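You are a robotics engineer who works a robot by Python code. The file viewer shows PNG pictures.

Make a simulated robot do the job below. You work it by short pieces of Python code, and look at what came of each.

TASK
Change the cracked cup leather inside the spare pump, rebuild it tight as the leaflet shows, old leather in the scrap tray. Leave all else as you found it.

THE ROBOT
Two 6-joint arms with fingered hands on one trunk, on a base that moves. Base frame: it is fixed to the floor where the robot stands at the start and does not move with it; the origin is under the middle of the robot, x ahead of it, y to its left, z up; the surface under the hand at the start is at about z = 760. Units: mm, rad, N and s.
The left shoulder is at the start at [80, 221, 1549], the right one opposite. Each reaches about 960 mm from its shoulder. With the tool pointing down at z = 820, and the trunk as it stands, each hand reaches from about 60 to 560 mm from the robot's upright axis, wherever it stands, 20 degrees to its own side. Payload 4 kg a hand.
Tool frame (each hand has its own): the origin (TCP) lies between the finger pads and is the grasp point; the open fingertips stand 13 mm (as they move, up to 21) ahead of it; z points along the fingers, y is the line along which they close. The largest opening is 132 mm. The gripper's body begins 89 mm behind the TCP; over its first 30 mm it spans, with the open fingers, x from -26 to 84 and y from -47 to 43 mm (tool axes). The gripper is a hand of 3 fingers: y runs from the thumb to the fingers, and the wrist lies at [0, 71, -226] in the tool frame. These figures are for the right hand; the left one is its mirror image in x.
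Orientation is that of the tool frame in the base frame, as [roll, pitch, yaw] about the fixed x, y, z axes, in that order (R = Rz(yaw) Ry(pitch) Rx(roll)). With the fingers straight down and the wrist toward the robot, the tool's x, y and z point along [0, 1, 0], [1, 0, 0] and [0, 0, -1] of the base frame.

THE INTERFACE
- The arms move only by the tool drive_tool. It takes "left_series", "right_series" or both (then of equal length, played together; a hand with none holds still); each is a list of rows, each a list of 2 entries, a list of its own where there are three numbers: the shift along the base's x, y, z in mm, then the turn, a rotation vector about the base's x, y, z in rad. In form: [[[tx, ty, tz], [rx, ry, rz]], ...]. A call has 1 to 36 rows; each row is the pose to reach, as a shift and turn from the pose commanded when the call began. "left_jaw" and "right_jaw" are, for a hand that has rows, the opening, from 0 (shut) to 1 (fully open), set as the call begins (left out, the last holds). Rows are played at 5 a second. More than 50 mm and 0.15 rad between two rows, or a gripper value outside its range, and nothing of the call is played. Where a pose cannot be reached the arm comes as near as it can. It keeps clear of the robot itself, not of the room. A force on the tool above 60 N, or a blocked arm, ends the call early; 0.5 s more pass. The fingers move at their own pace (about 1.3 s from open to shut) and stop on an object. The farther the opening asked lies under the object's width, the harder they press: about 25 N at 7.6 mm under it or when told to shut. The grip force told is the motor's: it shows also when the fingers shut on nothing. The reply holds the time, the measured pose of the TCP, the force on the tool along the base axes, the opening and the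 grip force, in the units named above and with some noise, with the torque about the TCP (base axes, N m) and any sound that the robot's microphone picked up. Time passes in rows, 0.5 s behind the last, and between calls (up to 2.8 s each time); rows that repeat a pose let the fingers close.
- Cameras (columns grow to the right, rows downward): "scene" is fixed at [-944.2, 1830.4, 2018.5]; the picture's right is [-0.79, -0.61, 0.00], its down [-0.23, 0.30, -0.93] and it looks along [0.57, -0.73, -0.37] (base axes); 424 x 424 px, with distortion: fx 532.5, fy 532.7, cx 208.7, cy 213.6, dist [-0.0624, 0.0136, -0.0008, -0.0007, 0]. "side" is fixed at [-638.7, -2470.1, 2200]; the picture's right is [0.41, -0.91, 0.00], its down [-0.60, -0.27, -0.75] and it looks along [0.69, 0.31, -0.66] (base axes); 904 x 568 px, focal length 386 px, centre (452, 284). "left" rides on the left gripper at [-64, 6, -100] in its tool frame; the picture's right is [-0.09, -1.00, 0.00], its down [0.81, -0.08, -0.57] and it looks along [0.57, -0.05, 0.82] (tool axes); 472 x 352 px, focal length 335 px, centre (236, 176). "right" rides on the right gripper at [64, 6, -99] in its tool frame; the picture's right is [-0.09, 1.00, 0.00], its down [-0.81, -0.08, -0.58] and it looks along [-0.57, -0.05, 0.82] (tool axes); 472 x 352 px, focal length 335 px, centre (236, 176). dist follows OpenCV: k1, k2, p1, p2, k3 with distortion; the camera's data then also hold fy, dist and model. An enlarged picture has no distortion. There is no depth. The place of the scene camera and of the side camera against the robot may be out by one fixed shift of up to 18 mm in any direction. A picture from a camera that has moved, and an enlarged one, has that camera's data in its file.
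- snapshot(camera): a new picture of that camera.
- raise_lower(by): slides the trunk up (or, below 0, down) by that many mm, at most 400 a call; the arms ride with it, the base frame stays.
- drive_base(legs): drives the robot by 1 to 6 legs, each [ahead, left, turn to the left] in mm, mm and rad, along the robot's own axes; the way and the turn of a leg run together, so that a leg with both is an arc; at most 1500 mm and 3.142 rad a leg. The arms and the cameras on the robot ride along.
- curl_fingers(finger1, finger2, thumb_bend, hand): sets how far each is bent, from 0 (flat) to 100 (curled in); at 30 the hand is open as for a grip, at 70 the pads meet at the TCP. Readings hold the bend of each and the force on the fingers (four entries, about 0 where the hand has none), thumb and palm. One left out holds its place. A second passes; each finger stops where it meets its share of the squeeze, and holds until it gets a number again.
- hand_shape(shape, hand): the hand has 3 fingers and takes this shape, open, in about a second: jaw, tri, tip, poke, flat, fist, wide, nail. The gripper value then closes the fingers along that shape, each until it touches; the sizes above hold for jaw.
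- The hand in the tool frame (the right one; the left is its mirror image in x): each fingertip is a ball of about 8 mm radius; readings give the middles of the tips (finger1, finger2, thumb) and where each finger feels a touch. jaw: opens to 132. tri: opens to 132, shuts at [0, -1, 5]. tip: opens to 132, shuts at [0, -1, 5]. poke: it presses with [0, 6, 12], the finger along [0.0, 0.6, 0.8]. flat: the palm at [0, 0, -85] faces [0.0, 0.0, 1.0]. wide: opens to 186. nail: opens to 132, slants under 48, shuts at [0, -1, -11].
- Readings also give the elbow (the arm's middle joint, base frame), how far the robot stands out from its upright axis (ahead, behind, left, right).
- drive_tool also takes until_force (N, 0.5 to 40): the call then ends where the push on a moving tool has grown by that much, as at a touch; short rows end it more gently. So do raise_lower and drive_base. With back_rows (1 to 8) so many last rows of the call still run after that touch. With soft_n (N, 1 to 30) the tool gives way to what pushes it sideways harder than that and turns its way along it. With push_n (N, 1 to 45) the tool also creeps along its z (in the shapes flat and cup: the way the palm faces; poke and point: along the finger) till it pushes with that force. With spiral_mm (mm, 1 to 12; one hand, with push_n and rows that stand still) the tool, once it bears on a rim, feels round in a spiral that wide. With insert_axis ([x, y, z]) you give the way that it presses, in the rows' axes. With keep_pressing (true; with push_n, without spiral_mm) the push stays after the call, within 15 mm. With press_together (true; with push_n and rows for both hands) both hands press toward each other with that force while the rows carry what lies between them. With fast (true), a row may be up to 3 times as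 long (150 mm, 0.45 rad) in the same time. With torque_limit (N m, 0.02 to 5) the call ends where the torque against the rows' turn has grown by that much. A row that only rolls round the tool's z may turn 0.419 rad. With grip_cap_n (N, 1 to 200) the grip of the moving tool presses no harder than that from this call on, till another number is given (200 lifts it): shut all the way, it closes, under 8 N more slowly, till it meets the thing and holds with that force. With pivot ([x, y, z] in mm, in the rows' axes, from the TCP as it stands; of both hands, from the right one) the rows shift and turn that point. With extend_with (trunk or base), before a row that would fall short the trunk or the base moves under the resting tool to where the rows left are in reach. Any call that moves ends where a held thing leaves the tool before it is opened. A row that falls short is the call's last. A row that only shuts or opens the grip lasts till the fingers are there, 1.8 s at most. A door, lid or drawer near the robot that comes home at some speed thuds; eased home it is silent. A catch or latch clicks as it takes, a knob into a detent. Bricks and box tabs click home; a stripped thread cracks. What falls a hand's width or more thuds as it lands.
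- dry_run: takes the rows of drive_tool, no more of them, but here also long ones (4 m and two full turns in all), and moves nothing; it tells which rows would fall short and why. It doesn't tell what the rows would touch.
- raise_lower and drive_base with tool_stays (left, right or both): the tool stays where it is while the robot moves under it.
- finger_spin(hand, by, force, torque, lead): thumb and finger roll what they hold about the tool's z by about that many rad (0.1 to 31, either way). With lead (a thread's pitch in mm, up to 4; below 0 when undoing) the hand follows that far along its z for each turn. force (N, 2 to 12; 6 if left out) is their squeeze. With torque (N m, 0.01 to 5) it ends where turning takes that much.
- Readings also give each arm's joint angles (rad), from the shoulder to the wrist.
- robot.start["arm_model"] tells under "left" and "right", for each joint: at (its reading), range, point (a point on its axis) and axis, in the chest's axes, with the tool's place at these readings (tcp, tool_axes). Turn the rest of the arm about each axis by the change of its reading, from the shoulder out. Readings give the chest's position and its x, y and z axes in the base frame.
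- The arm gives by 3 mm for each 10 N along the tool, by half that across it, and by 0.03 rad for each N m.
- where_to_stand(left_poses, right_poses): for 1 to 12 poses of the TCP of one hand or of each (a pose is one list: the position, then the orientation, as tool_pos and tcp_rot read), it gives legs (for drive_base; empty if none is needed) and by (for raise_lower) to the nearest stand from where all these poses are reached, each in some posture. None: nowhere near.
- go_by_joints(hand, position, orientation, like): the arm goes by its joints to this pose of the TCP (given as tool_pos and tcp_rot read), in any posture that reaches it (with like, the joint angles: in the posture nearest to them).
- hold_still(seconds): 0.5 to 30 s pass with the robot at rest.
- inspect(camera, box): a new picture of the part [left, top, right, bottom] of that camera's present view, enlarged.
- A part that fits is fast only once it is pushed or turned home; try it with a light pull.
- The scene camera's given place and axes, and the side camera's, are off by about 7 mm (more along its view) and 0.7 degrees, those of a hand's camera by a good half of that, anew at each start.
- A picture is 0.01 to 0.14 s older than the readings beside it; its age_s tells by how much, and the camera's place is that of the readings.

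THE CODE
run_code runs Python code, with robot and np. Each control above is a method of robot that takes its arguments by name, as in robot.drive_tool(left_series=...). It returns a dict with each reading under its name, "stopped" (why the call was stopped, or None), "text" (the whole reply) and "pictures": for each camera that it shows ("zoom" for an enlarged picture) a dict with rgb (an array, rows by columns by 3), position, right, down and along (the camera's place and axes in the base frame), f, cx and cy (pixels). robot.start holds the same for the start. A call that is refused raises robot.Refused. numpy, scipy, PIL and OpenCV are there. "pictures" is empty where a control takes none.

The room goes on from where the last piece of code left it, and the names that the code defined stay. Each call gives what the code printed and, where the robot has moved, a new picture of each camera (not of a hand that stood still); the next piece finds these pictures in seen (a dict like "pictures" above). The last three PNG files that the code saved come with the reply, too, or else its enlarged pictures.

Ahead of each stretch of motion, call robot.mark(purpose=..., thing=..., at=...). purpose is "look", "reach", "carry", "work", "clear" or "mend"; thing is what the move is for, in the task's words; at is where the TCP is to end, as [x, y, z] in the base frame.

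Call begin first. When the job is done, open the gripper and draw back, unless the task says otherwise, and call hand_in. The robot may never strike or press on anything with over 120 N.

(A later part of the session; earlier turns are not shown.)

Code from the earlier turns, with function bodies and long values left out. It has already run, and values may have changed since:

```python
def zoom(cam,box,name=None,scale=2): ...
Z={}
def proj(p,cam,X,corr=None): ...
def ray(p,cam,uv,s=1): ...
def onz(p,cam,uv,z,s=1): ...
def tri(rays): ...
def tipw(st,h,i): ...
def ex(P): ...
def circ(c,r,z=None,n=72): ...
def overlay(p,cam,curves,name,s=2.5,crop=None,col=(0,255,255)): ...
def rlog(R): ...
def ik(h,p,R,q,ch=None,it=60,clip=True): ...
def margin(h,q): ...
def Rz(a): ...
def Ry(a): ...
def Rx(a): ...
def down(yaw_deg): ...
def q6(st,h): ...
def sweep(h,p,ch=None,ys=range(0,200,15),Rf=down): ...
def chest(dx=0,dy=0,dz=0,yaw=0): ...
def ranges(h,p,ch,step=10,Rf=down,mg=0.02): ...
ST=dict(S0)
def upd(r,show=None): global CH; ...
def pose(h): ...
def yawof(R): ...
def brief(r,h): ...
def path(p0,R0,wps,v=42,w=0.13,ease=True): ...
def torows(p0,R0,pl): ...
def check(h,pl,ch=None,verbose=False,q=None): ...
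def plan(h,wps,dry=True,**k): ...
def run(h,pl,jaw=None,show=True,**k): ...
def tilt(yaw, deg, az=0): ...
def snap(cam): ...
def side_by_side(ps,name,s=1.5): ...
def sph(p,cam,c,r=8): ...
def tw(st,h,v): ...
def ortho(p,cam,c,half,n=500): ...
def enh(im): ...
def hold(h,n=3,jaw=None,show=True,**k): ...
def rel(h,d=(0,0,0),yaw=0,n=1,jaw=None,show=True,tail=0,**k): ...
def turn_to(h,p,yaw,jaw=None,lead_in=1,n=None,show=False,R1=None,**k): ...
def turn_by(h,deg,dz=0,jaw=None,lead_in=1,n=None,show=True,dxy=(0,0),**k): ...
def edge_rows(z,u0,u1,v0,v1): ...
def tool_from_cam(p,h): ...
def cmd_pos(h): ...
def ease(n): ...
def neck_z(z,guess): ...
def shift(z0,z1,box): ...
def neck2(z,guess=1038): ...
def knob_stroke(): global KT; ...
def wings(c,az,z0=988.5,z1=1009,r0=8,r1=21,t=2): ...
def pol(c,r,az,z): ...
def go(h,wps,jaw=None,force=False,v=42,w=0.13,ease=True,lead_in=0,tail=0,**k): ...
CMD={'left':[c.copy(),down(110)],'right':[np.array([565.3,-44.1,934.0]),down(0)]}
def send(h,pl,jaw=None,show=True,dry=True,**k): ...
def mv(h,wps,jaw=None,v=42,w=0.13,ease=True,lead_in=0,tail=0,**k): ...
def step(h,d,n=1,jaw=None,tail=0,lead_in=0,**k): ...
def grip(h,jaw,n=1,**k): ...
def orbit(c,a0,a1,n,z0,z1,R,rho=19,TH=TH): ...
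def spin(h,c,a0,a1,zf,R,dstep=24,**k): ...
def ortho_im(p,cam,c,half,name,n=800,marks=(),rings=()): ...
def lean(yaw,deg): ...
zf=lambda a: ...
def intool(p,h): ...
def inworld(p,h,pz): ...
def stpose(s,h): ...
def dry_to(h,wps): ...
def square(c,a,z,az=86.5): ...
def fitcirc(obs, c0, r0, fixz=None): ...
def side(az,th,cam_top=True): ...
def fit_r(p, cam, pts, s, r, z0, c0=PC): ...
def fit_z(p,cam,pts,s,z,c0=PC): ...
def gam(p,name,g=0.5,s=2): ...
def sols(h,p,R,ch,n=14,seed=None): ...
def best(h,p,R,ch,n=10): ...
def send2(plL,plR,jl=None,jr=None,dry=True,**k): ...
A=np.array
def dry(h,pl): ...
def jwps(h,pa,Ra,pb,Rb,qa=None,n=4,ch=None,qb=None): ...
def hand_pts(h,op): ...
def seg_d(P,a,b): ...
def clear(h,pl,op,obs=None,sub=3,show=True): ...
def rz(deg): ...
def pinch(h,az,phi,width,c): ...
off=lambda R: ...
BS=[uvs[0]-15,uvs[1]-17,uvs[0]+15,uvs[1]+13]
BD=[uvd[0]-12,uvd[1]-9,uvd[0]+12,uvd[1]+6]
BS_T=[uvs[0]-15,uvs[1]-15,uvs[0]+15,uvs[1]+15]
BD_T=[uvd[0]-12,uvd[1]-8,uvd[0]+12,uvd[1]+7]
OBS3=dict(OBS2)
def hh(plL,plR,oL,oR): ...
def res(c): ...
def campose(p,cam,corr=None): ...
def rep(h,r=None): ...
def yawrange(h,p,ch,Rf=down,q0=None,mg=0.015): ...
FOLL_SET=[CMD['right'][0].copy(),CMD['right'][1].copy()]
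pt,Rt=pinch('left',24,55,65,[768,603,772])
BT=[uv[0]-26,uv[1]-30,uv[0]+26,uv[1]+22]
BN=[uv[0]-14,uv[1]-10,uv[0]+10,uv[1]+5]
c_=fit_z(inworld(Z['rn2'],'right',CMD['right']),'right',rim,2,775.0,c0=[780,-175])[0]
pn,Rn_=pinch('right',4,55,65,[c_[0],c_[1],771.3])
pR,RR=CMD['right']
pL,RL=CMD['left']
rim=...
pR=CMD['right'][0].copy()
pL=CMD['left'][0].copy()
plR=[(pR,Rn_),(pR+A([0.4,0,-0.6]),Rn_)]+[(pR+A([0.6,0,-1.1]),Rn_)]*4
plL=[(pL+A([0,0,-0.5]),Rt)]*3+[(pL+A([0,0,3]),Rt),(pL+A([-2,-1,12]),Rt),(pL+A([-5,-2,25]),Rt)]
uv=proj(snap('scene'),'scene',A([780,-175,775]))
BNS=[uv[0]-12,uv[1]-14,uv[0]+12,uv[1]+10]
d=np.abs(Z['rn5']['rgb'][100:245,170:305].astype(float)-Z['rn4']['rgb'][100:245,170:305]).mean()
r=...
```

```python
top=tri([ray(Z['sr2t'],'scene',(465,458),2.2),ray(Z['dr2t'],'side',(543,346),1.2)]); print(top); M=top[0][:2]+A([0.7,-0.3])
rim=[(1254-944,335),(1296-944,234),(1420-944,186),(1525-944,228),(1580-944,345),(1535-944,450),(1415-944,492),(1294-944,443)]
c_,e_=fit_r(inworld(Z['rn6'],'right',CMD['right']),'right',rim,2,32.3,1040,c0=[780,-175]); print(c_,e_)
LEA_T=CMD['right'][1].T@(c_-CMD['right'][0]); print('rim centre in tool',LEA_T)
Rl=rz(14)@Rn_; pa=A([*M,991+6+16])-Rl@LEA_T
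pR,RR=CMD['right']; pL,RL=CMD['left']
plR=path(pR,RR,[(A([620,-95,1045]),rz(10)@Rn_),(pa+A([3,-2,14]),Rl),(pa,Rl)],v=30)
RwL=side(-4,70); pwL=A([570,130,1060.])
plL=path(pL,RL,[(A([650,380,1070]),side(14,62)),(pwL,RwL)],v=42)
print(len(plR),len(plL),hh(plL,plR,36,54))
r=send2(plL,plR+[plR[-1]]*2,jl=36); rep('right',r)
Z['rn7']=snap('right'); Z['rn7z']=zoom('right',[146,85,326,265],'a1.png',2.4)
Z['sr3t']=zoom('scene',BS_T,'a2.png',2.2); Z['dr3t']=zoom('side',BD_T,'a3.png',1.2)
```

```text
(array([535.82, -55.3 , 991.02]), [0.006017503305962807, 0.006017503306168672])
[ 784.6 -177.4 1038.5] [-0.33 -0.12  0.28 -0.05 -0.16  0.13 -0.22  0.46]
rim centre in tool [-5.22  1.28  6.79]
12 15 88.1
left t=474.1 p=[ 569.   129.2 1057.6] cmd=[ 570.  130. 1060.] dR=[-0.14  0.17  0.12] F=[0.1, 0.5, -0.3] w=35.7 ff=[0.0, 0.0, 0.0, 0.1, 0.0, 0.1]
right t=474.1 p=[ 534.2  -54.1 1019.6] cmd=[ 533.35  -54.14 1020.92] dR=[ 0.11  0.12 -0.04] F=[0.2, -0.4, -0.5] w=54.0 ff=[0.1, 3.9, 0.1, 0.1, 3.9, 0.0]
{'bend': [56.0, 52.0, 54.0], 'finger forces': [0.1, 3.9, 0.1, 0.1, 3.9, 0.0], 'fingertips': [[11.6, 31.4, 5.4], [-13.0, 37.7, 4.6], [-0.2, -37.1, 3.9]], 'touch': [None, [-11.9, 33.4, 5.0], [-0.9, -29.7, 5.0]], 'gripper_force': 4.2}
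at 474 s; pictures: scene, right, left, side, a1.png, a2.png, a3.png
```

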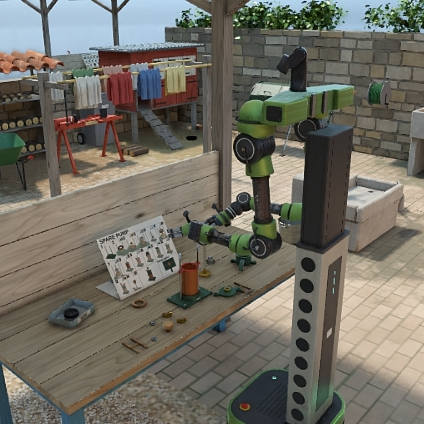

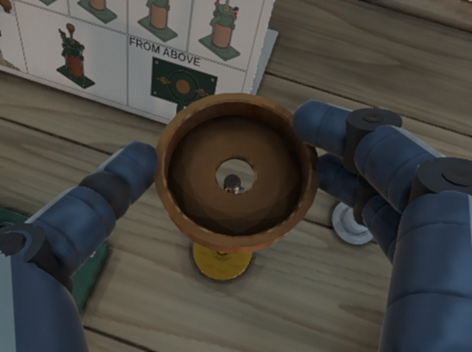

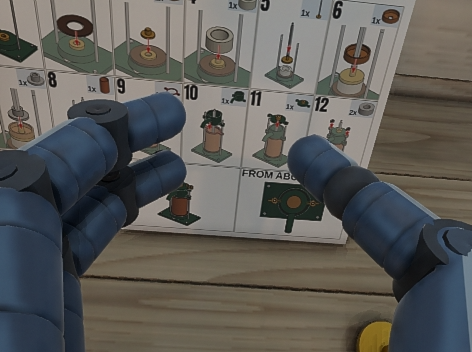

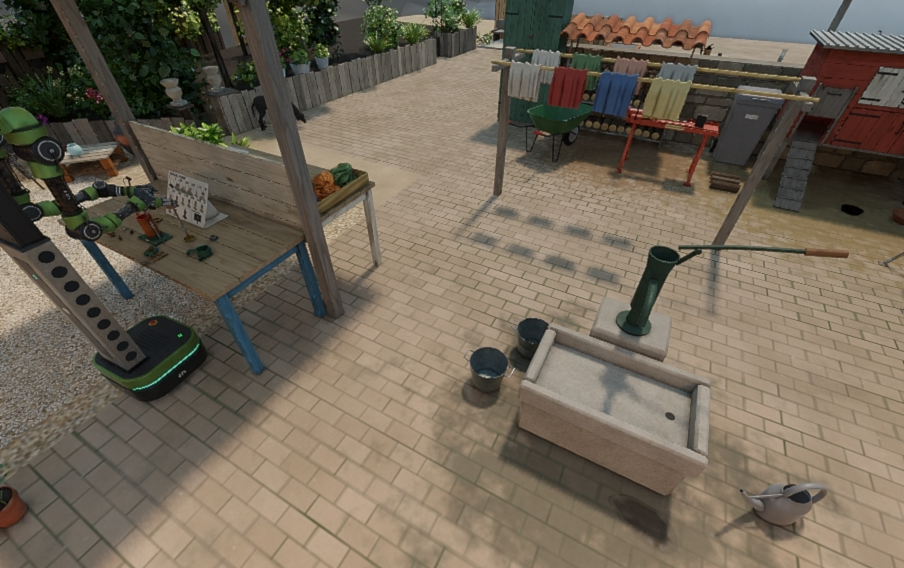

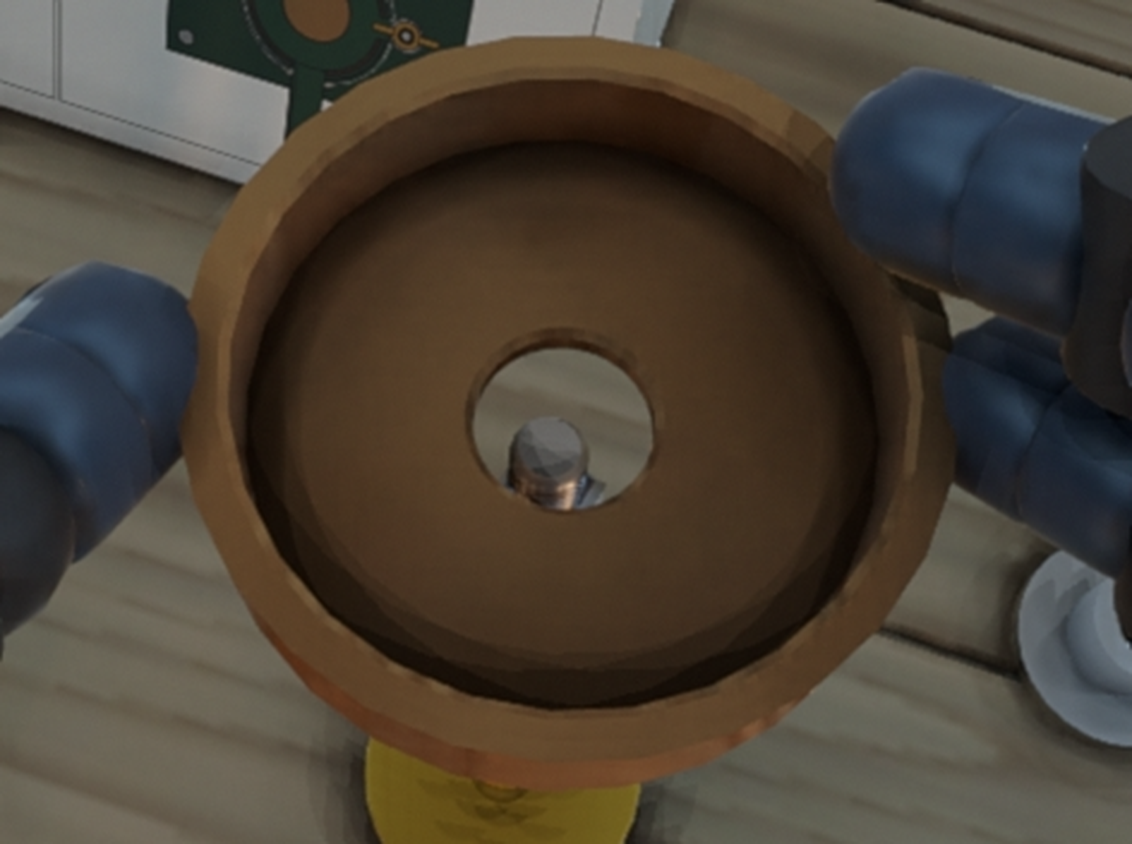

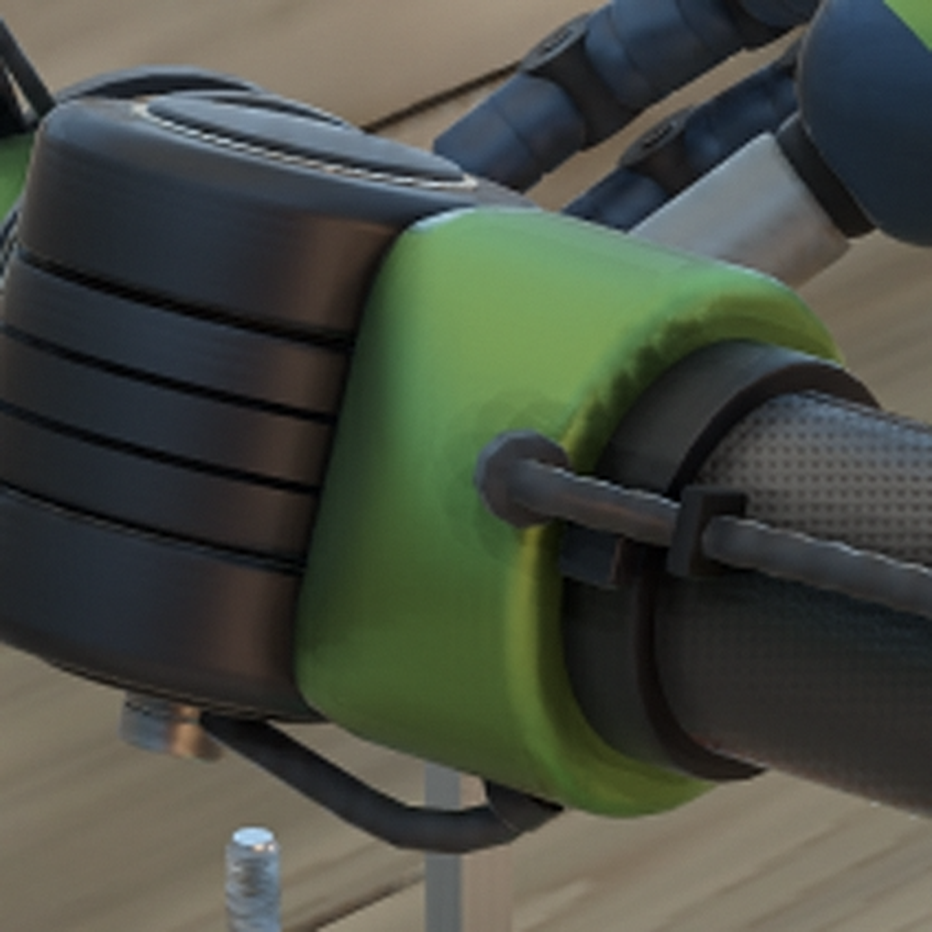

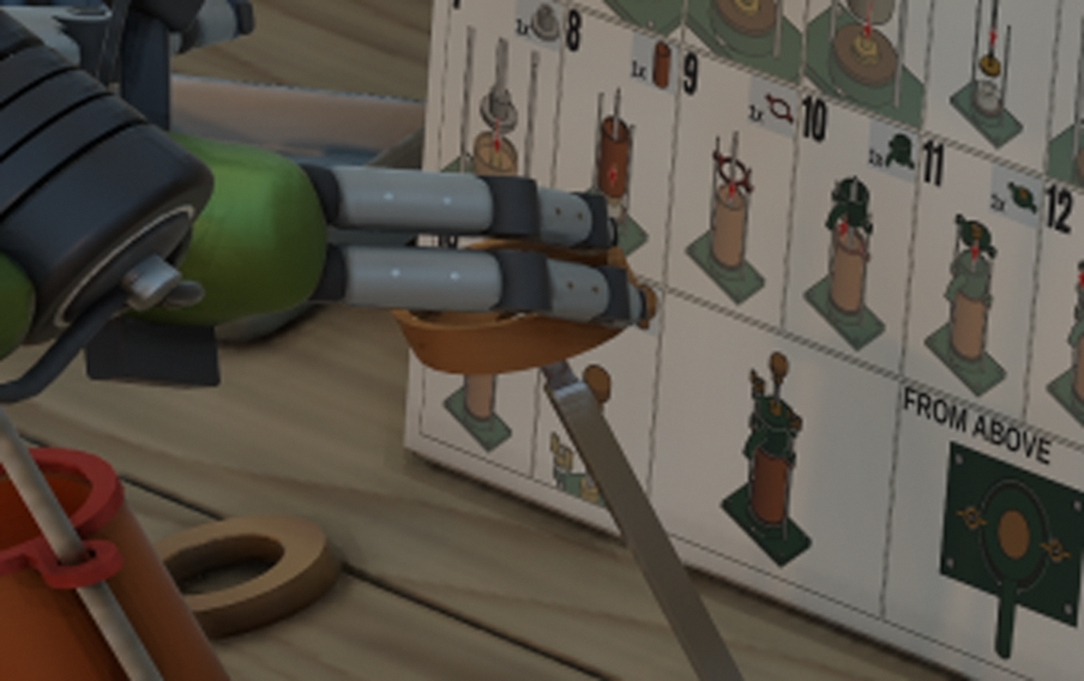

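```python
p=Z['rn7z']; pm,Rm_=pose('right'); zr=(pm+Rm_@LEA_T)[2]; print('rim z',zr)
h1=onz(p,'right',(564,420),zr-11.5,2.4); h2=onz(p,'right',(562,436),zr-16,2.4); rt=onz(p,'right',(551,449),991,2.4); print(h1,h2,rt)
rr=fit_r(p,'right',[(182,420),(240,190),(540,37),(830,135),(955,440),(850,660),(540,757),(270,640)],2.4,32.3,zr,c0=M); print(rr)
d=rt[:2]-(h1[:2]+h2[:2])/2; print(d)
p0=CMD['right'][0].copy(); d3=A([*d,0])
pl=[(p0+d3+A([0,0,-2]),Rl)]+[(p0+d3+A([0,0,-z]),Rl) for z in (7,12,16,19,22,25,29,34,40)]
robot.mark(purpose='work',thing='new cup leather',at=(p0+d3+A([0,0,-227])).tolist())
r=send('right',pl); rep('right',r)
Z['rn8z']=zoom('right',[146,85,326,265],'a1.png',2.4); Z['dr4t']=zoom('side',A(BD_T)+A([1,2,1,2]),'a3.png',1.2)
```

```text
rim z 1011.6741282634836
[ 535.39  -56.08 1000.17] [535.45 -56.13 995.67] [535.54 -55.28 991.  ]
(array([ 534.6,  -56.1, 1014.5]), array([-0.36,  0.15, -0.13,  0.11, -0.08,  0.17, -0.4 ,  0.52]))
[0.12 0.83]
t=476.7 p=[534.1 -53.6 980.4] cmd=[533.47 -53.31 980.92] yaw=-72.0 dR=[ 0.11  0.12 -0.04] F=[0.3, 0.9, 0.4] Fm=None T=[0.0, 0.0, 0.0] w=54.0 ff=[0.0, 3.9, 0.0, 0.1, 3.9, 0.0]  
{'bend': [56.0, 52.0, 54.0], 'finger forces': [0.0, 3.9, 0.0, 0.1, 3.9, 0.0], 'fingertips': [[11.6, 31.4, 5.4], [-13.0, 37.7, 4.6], [-0.2, -37.1, 3.9]], 'touch': [None, [-10.9, 32.4, 4.3], [-0.9, -29.8, 5.6]], 'gripper_force': 4.2}
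at 477 s; pictures: scene, right, side, a1.png, a3.png
```

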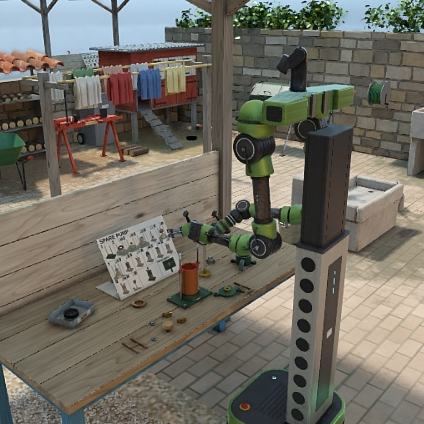

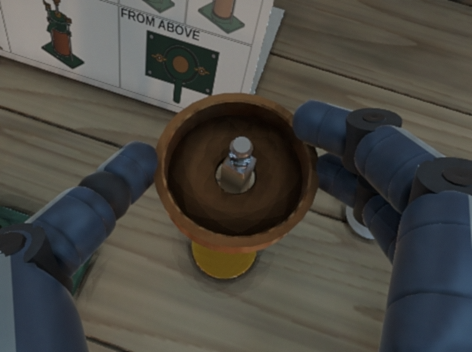

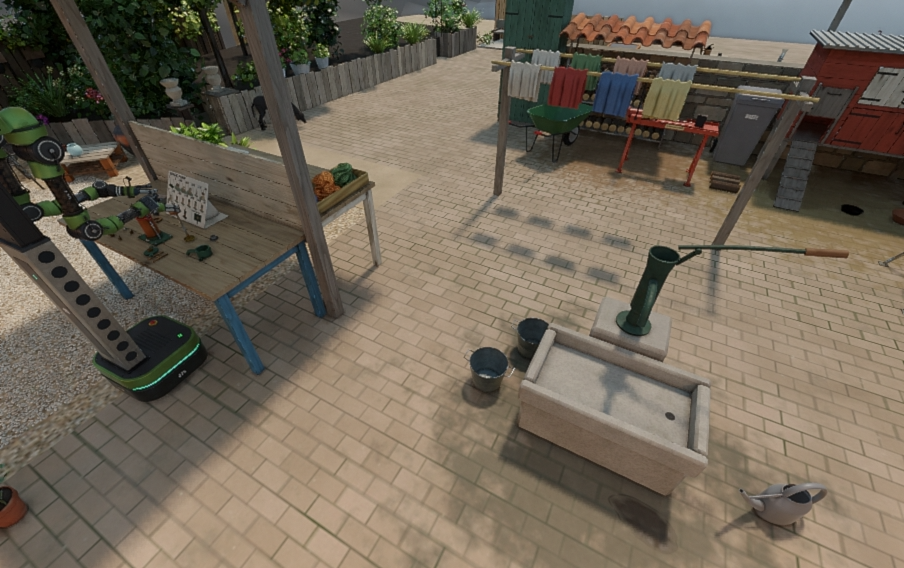

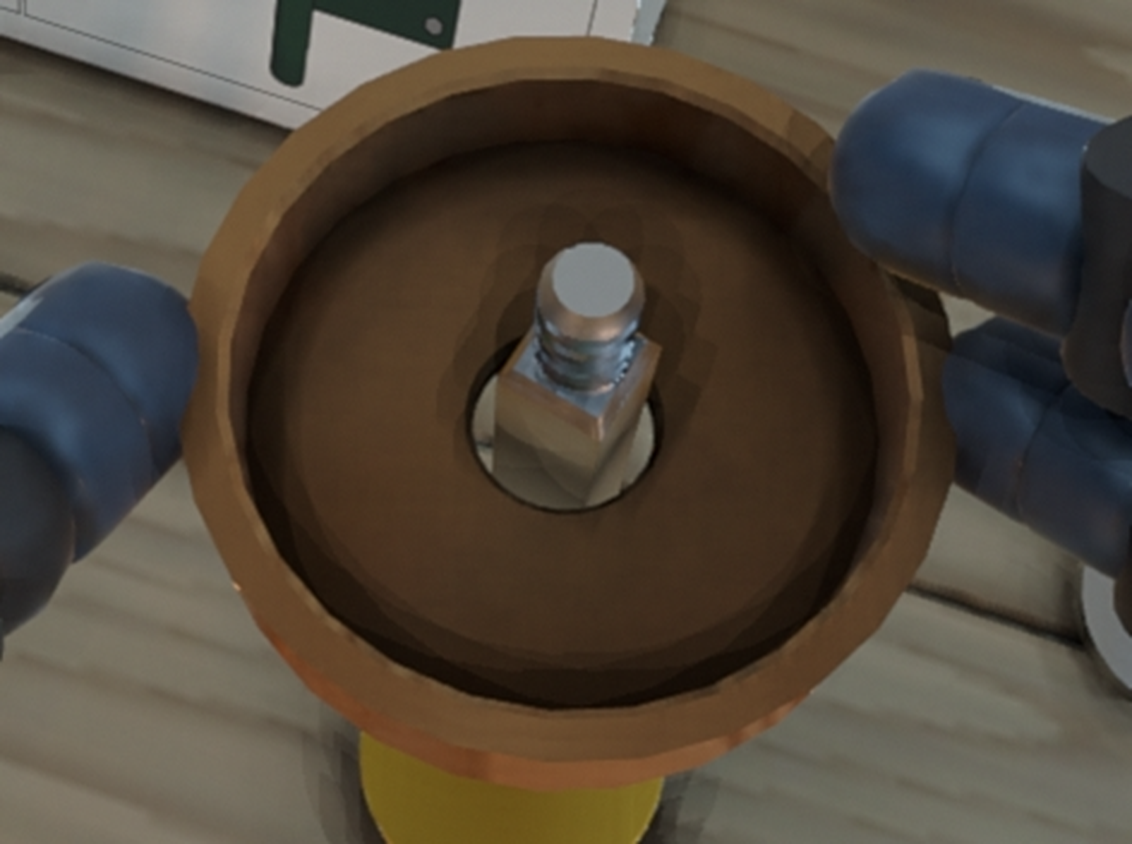

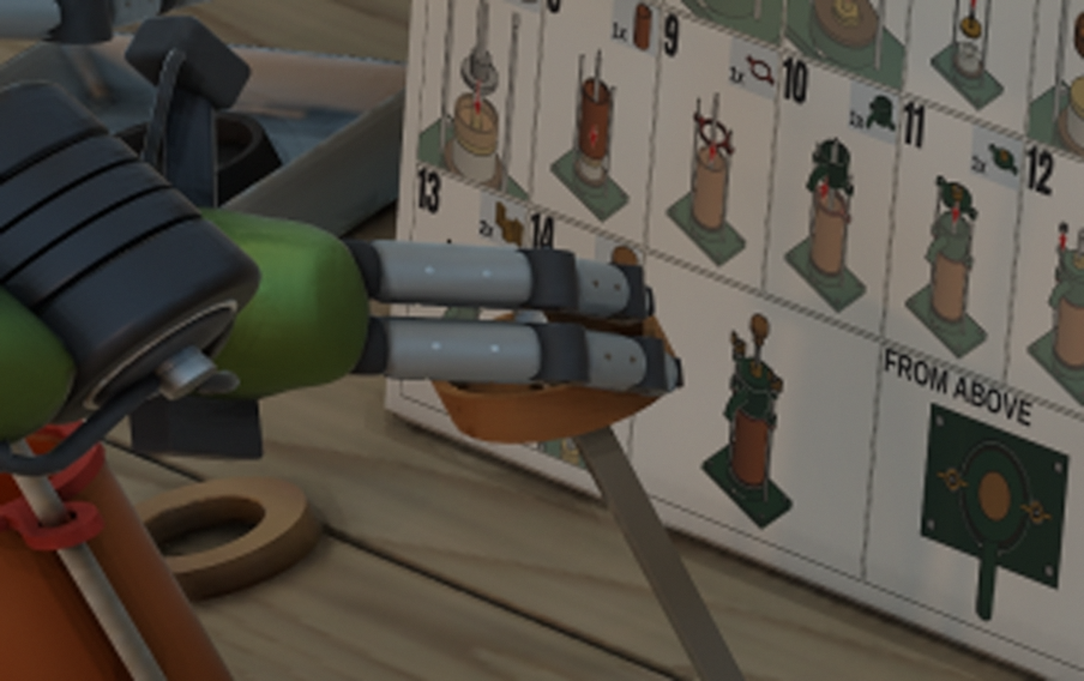

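```python
p0=CMD['right'][0].copy()
r=mv('right',[(A([p0[0]+0.8,p0[1],823]),Rl)],v=18,tail=1); rep('right',r)
Z['rn9z']=zoom('right',[146,85,326,265],'a1.png',2.4); Z['sn9']=zoom('scene',BS,'a2.png',2.2); Z['dn9']=zoom('side',BD,'a3.png',1.2)
```

```text
t=479.3 p=[533.  -54.7 822.3] cmd=[534.27 -53.31 823.  ] yaw=-72.0 dR=[ 0.11  0.12 -0.04] F=[1.0, 0.6, -0.1] Fm=None T=[-0.02, -0.01, -0.02] w=54.0 ff=[0.0, 4.0, 0.0, 0.0, 3.9, 0.0]  
{'bend': [56.0, 52.0, 54.0], 'finger forces': [0.0, 4.0, 0.0, 0.0, 3.9, 0.0], 'fingertips': [[11.6, 31.4, 5.4], [-13.0, 37.7, 4.6], [-0.2, -37.1, 3.9]], 'touch': [None, [-10.9, 32.9, 4.6], [-1.0, -29.2, 5.4]], 'gripper_force': 3.8}
at 479 s; pictures: scene, right, side, a1.png, a2.png, a3.png
```

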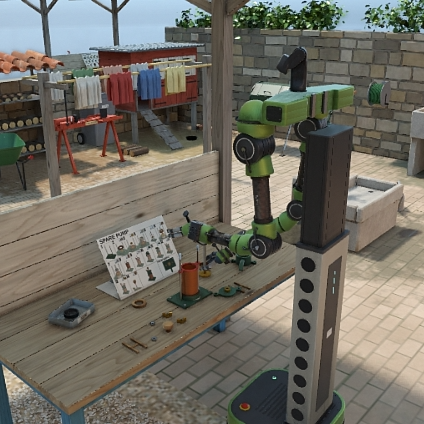

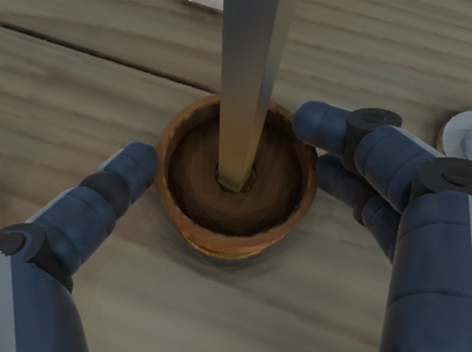

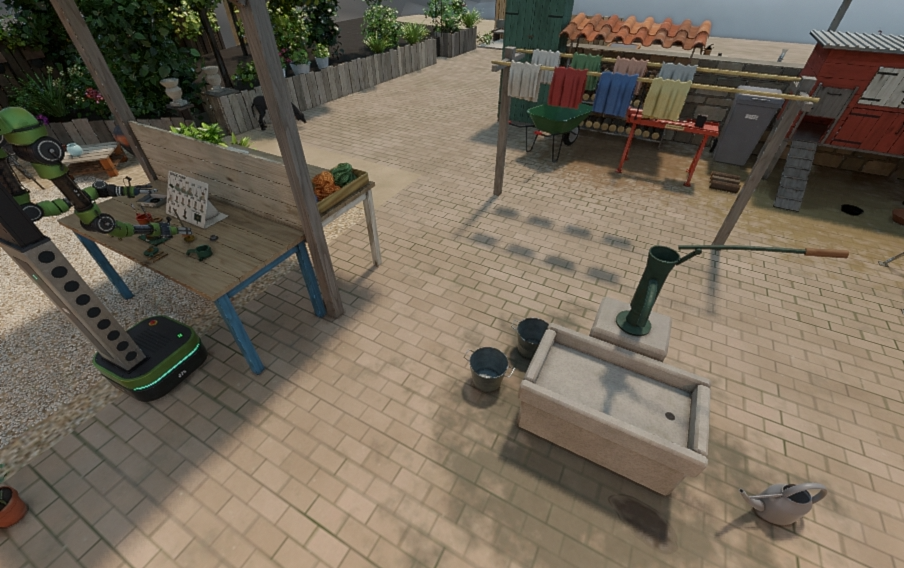

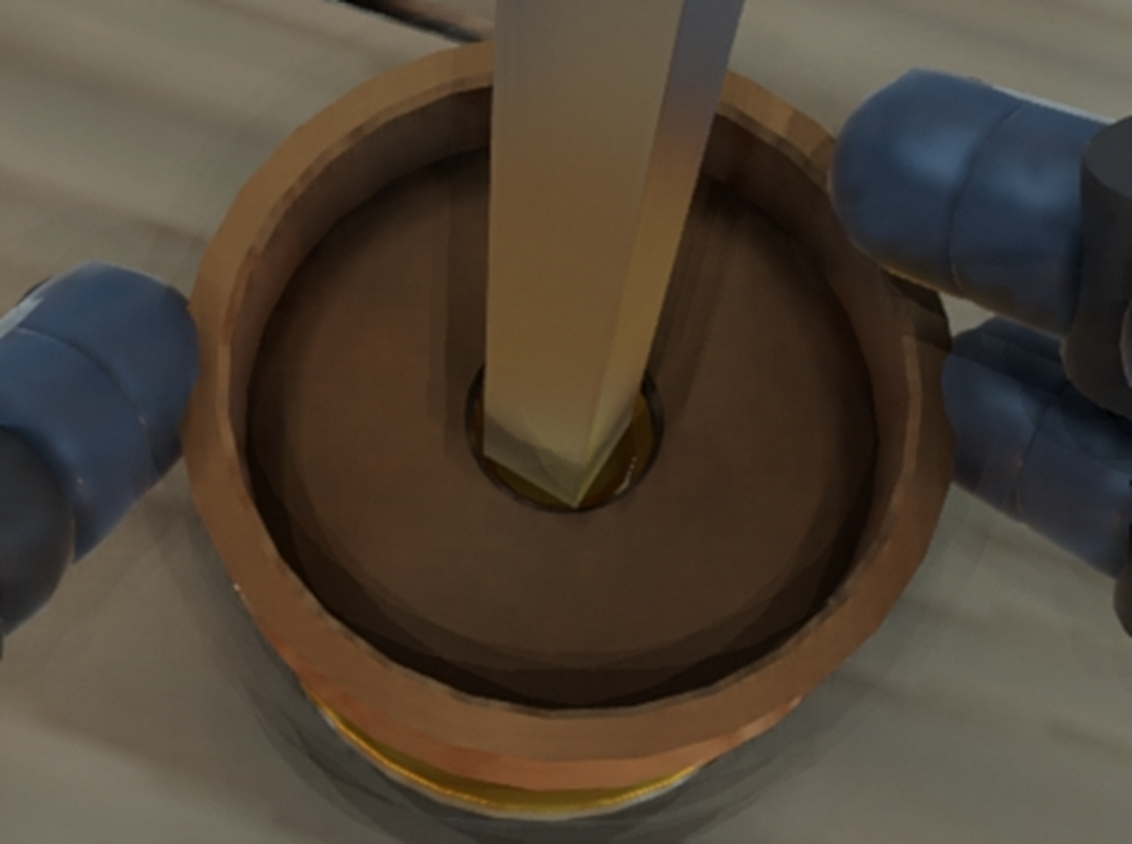

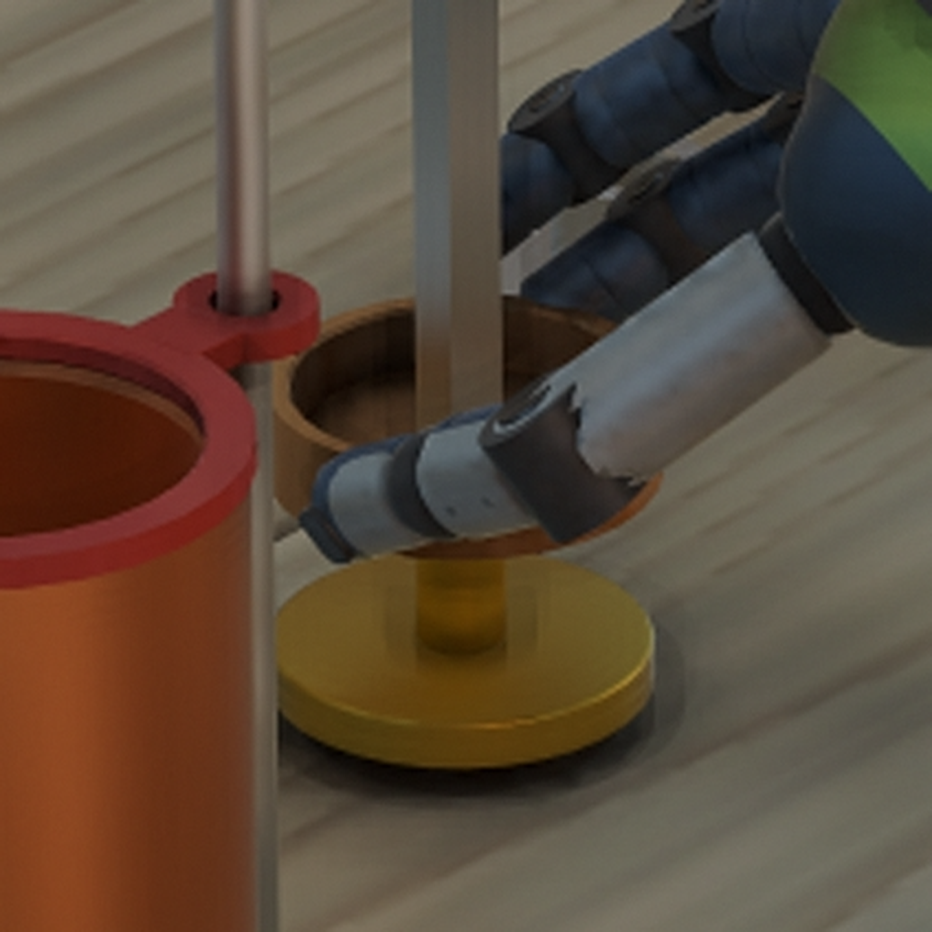

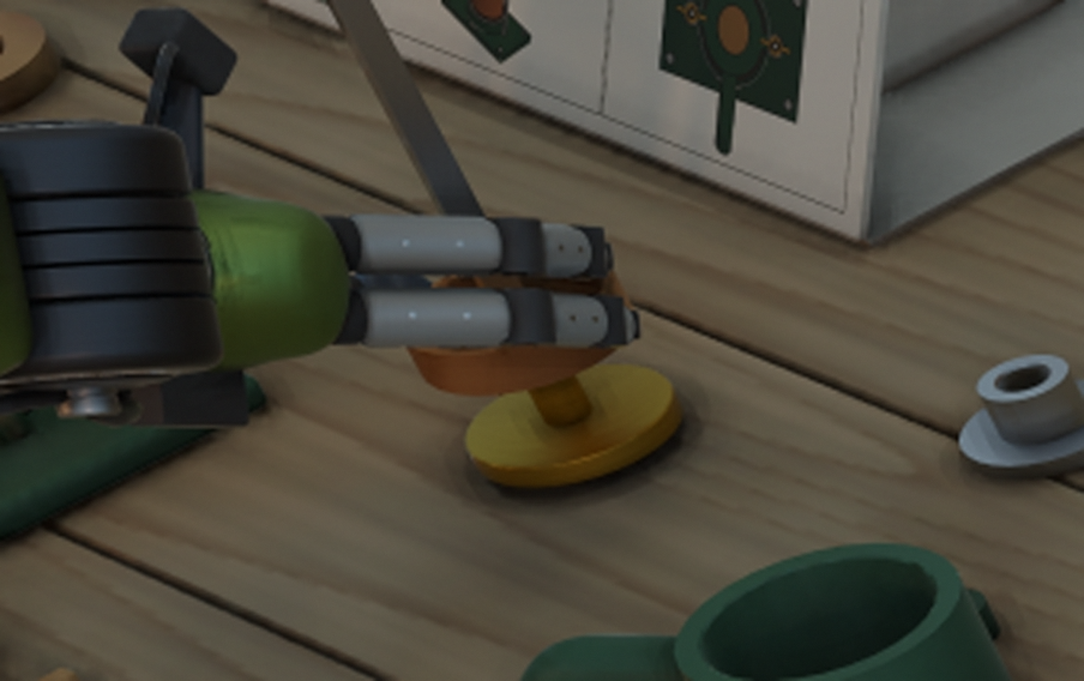

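```python
p0=CMD['right'][0].copy()
pl=[(A([p0[0],p0[1],z]),Rl) for z in (820,817.5,815.5,813.5,811,807,803,799,795.5,793,791.5,790.3,789.3,788.6)]
r=send('right',pl,until_force=2.5); rep('right',r)
Z['rn10z']=zoom('right',[146,85,326,265],'a1.png',2.4); Z['sn10']=zoom('scene',BS,'a2.png',2.2); Z['dn10']=zoom('side',BD,'a3.png',1.2)
```

```text
t=482.7 p=[535.1 -54.3 792. ] cmd=[534.33 -53.29 791.5 ] yaw=-72.0 dR=[ 0.11  0.12 -0.04] F=[-0.5, 0.7, -0.3] Fm=None T=[0.0, 0.01, -0.01] w=53.9 ff=[0.1, 3.7, 0.0, 0.0, 4.1, 0.1] STOP stopped in row 14 (right hand): the force on the tool changed by as mu 
{'bend': [56.0, 52.0, 54.0], 'finger forces': [0.1, 3.7, 0.0, 0.0, 4.1, 0.1], 'fingertips': [[11.6, 31.4, 5.4], [-13.0, 37.7, 4.6], [-0.2, -37.1, 3.9]], 'touch': [None, [-10.3, 32.7, 5.6], [-0.6, -29.7, 4.5]], 'gripper_force': 4.0}
at 483 s; pictures: scene, right, side, a1.png, a2.png, a3.png
```

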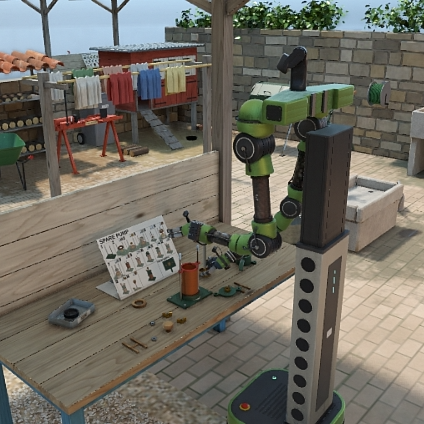

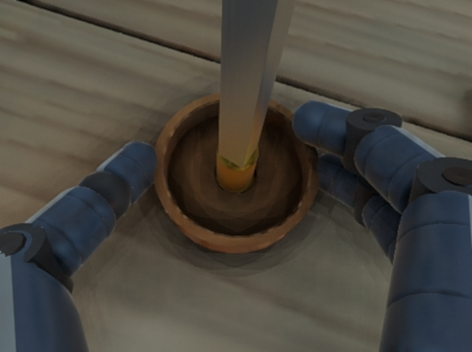

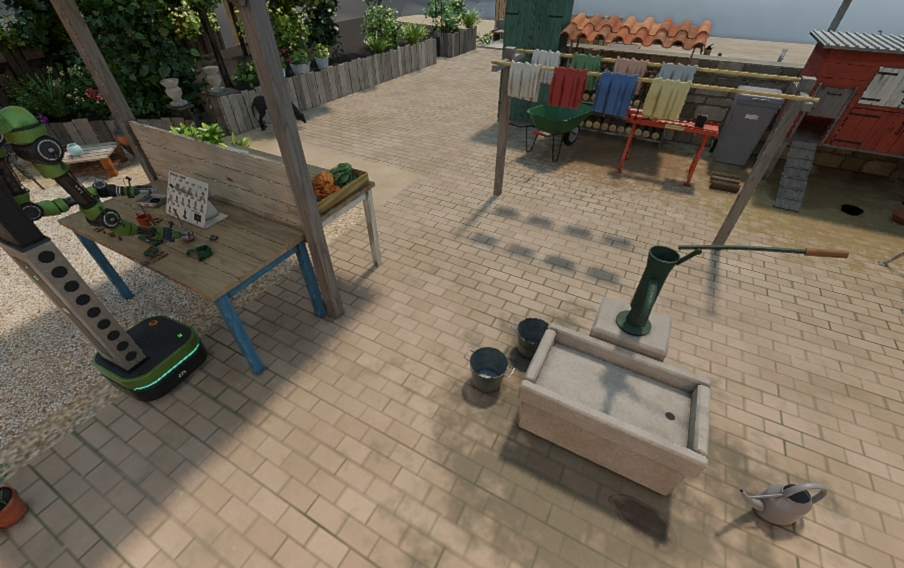

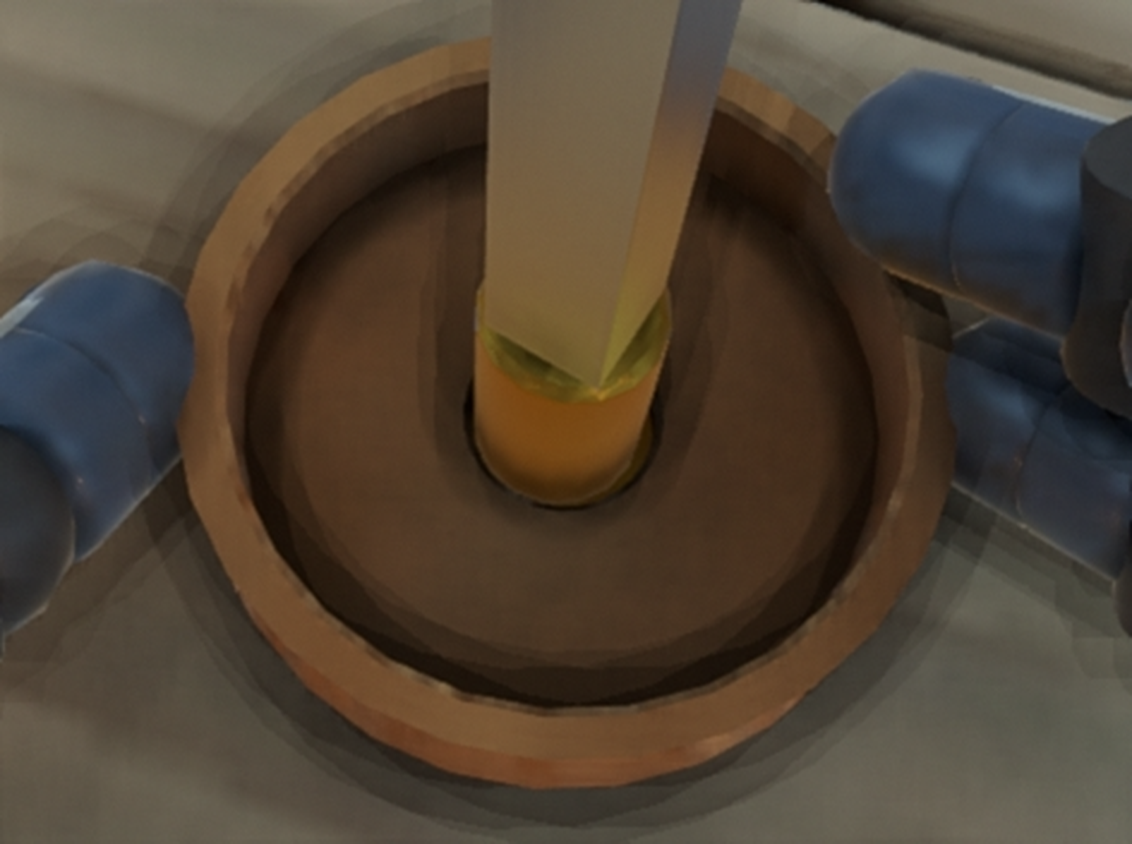

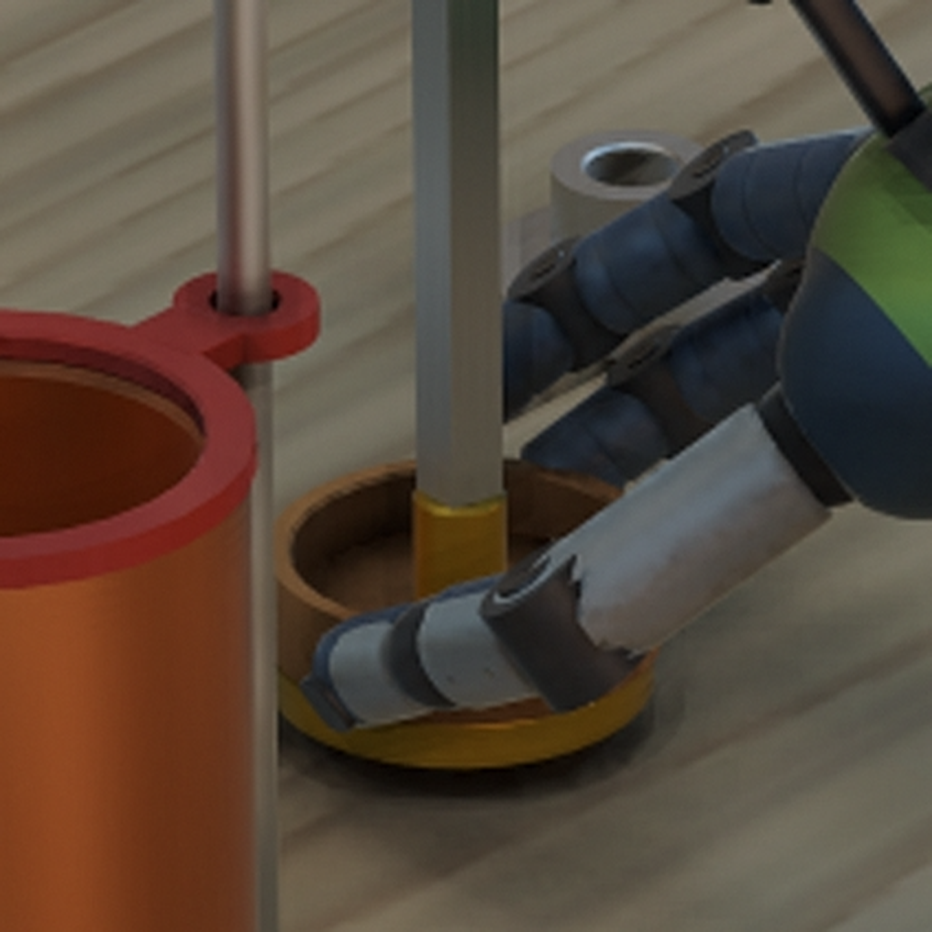

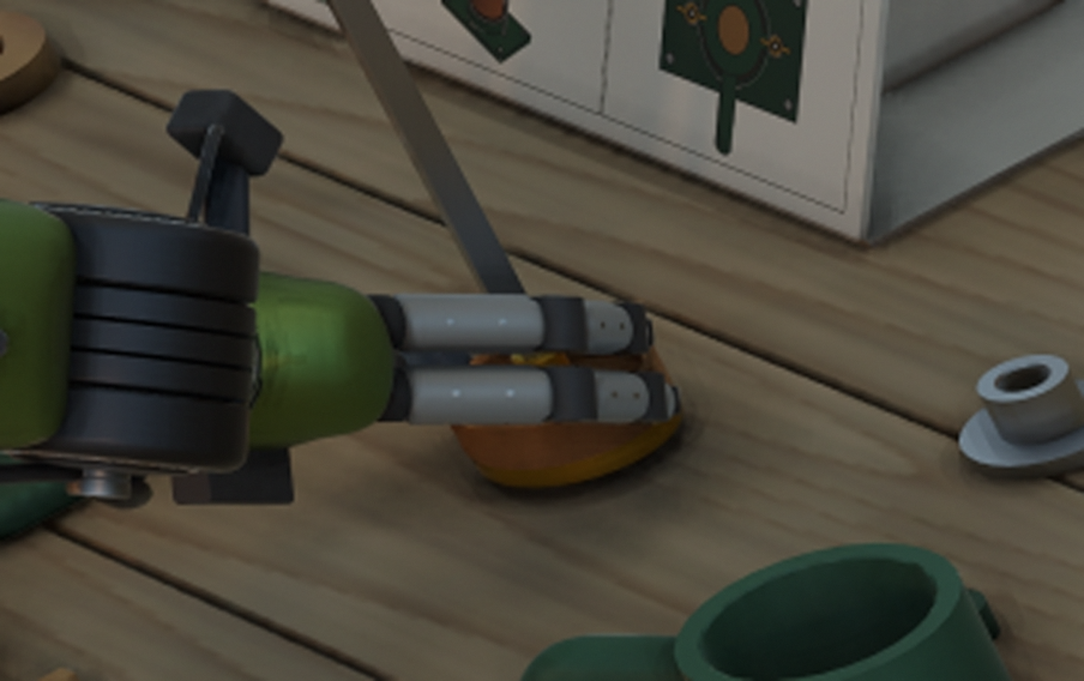

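```python
fc=tri([ray(Z['so4'],'scene',(633,165),2.2),ray(Z['dn9'],'side',(1022,377),1.2)]); print(fc)
pF,RF=FOLL_SET; ct=A([-6,3.5,7.8]); print('held centre then',A([605.7,-186.3,785.9])+RF@ct)
pR=CMD['right'][0].copy()
pg=A([*(fc[0][:2]+A([0.7,-0.3])),778.2])-RF@A([-6,2.5,7.8]); print(pg,pF)
u=A([np.cos(np.radians(18)),np.sin(np.radians(18)),0])
pl=[(pR+A([0,0,-0.6]),Rl)]*2+path(pR,Rl,[(pR+A([0,0,22]),Rl),(pR-u*38+A([0,0,42]),Rl),(A([520,-135,838]),rz(-7)@Rl),(pg+A([-22,0,30]),RF),(pg+A([0,0,16]),RF)],v=24)
OBS3['rod']=([*M,790],[*M,987],6.5); OBS3['head']=([455,-290,770],[455,-290,775],50)
print(len(pl),dry('right',pl)); clear('right',pl,76,OBS3)
robot.mark(purpose='reach',thing='follower',at=pg.tolist())
r=send('right',pl[:8],jaw=76); r=send('right',pl[8:]+[pl[-1]],jaw=46)
Z['rg1z']=zoom('right',[136,80,336,230]); overlay(Z['rg1z'],'right',[circ(fc[0],14,783.3),circ(fc[0],26.4,766)]+[tipw(ST,'right',i) for i in range(3)],'a1.png',2.5)
Z['sg1']=zoom('scene',BS,'a2.png',2.2)
```

```text
(array([ 606.28, -191.45,  782.26]), [0.8368022993379076, 0.8368022993376377])
held centre then [ 609.05 -192.29  778.03]
[ 603.69 -186.72  786.38] [ 608.  -188.   783.8]
15 ok
{'TL': (210.5, 0), 'TR': (97.6, 4), 'barrel': (114.2, 0), 'rod': (18.2, 7), 'head': (57.1, 11)} zmin 772.8
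t=486.3 p=[ 511.3 -114.3  837. ] cmd=[ 510.01 -111.51  837.49] yaw=-76.9 dR=[ 0.48  0.02 -0.17] F=[-0.8, 0.0, 0.6] Fm=None T=[0.0, 0.02, 0.02] w=76.8 ff=[0.0, 0.0, 0.0, 0.1, 0.0, 0.1]  
t=488.1 p=[ 604.  -187.2  801.1] cmd=[ 603.69 -186.72  802.38] yaw=-86.1 dR=[ 0.35 -0.01 -0.16] F=[0.4, 0.4, 0.6] Fm=None T=[0.0, 0.0, -0.02] w=46.2 ff=[0.1, 0.0, 0.0, 0.1, 0.0, 0.0]
at 488 s; pictures: scene, right, side, a1.png, a2.png
```

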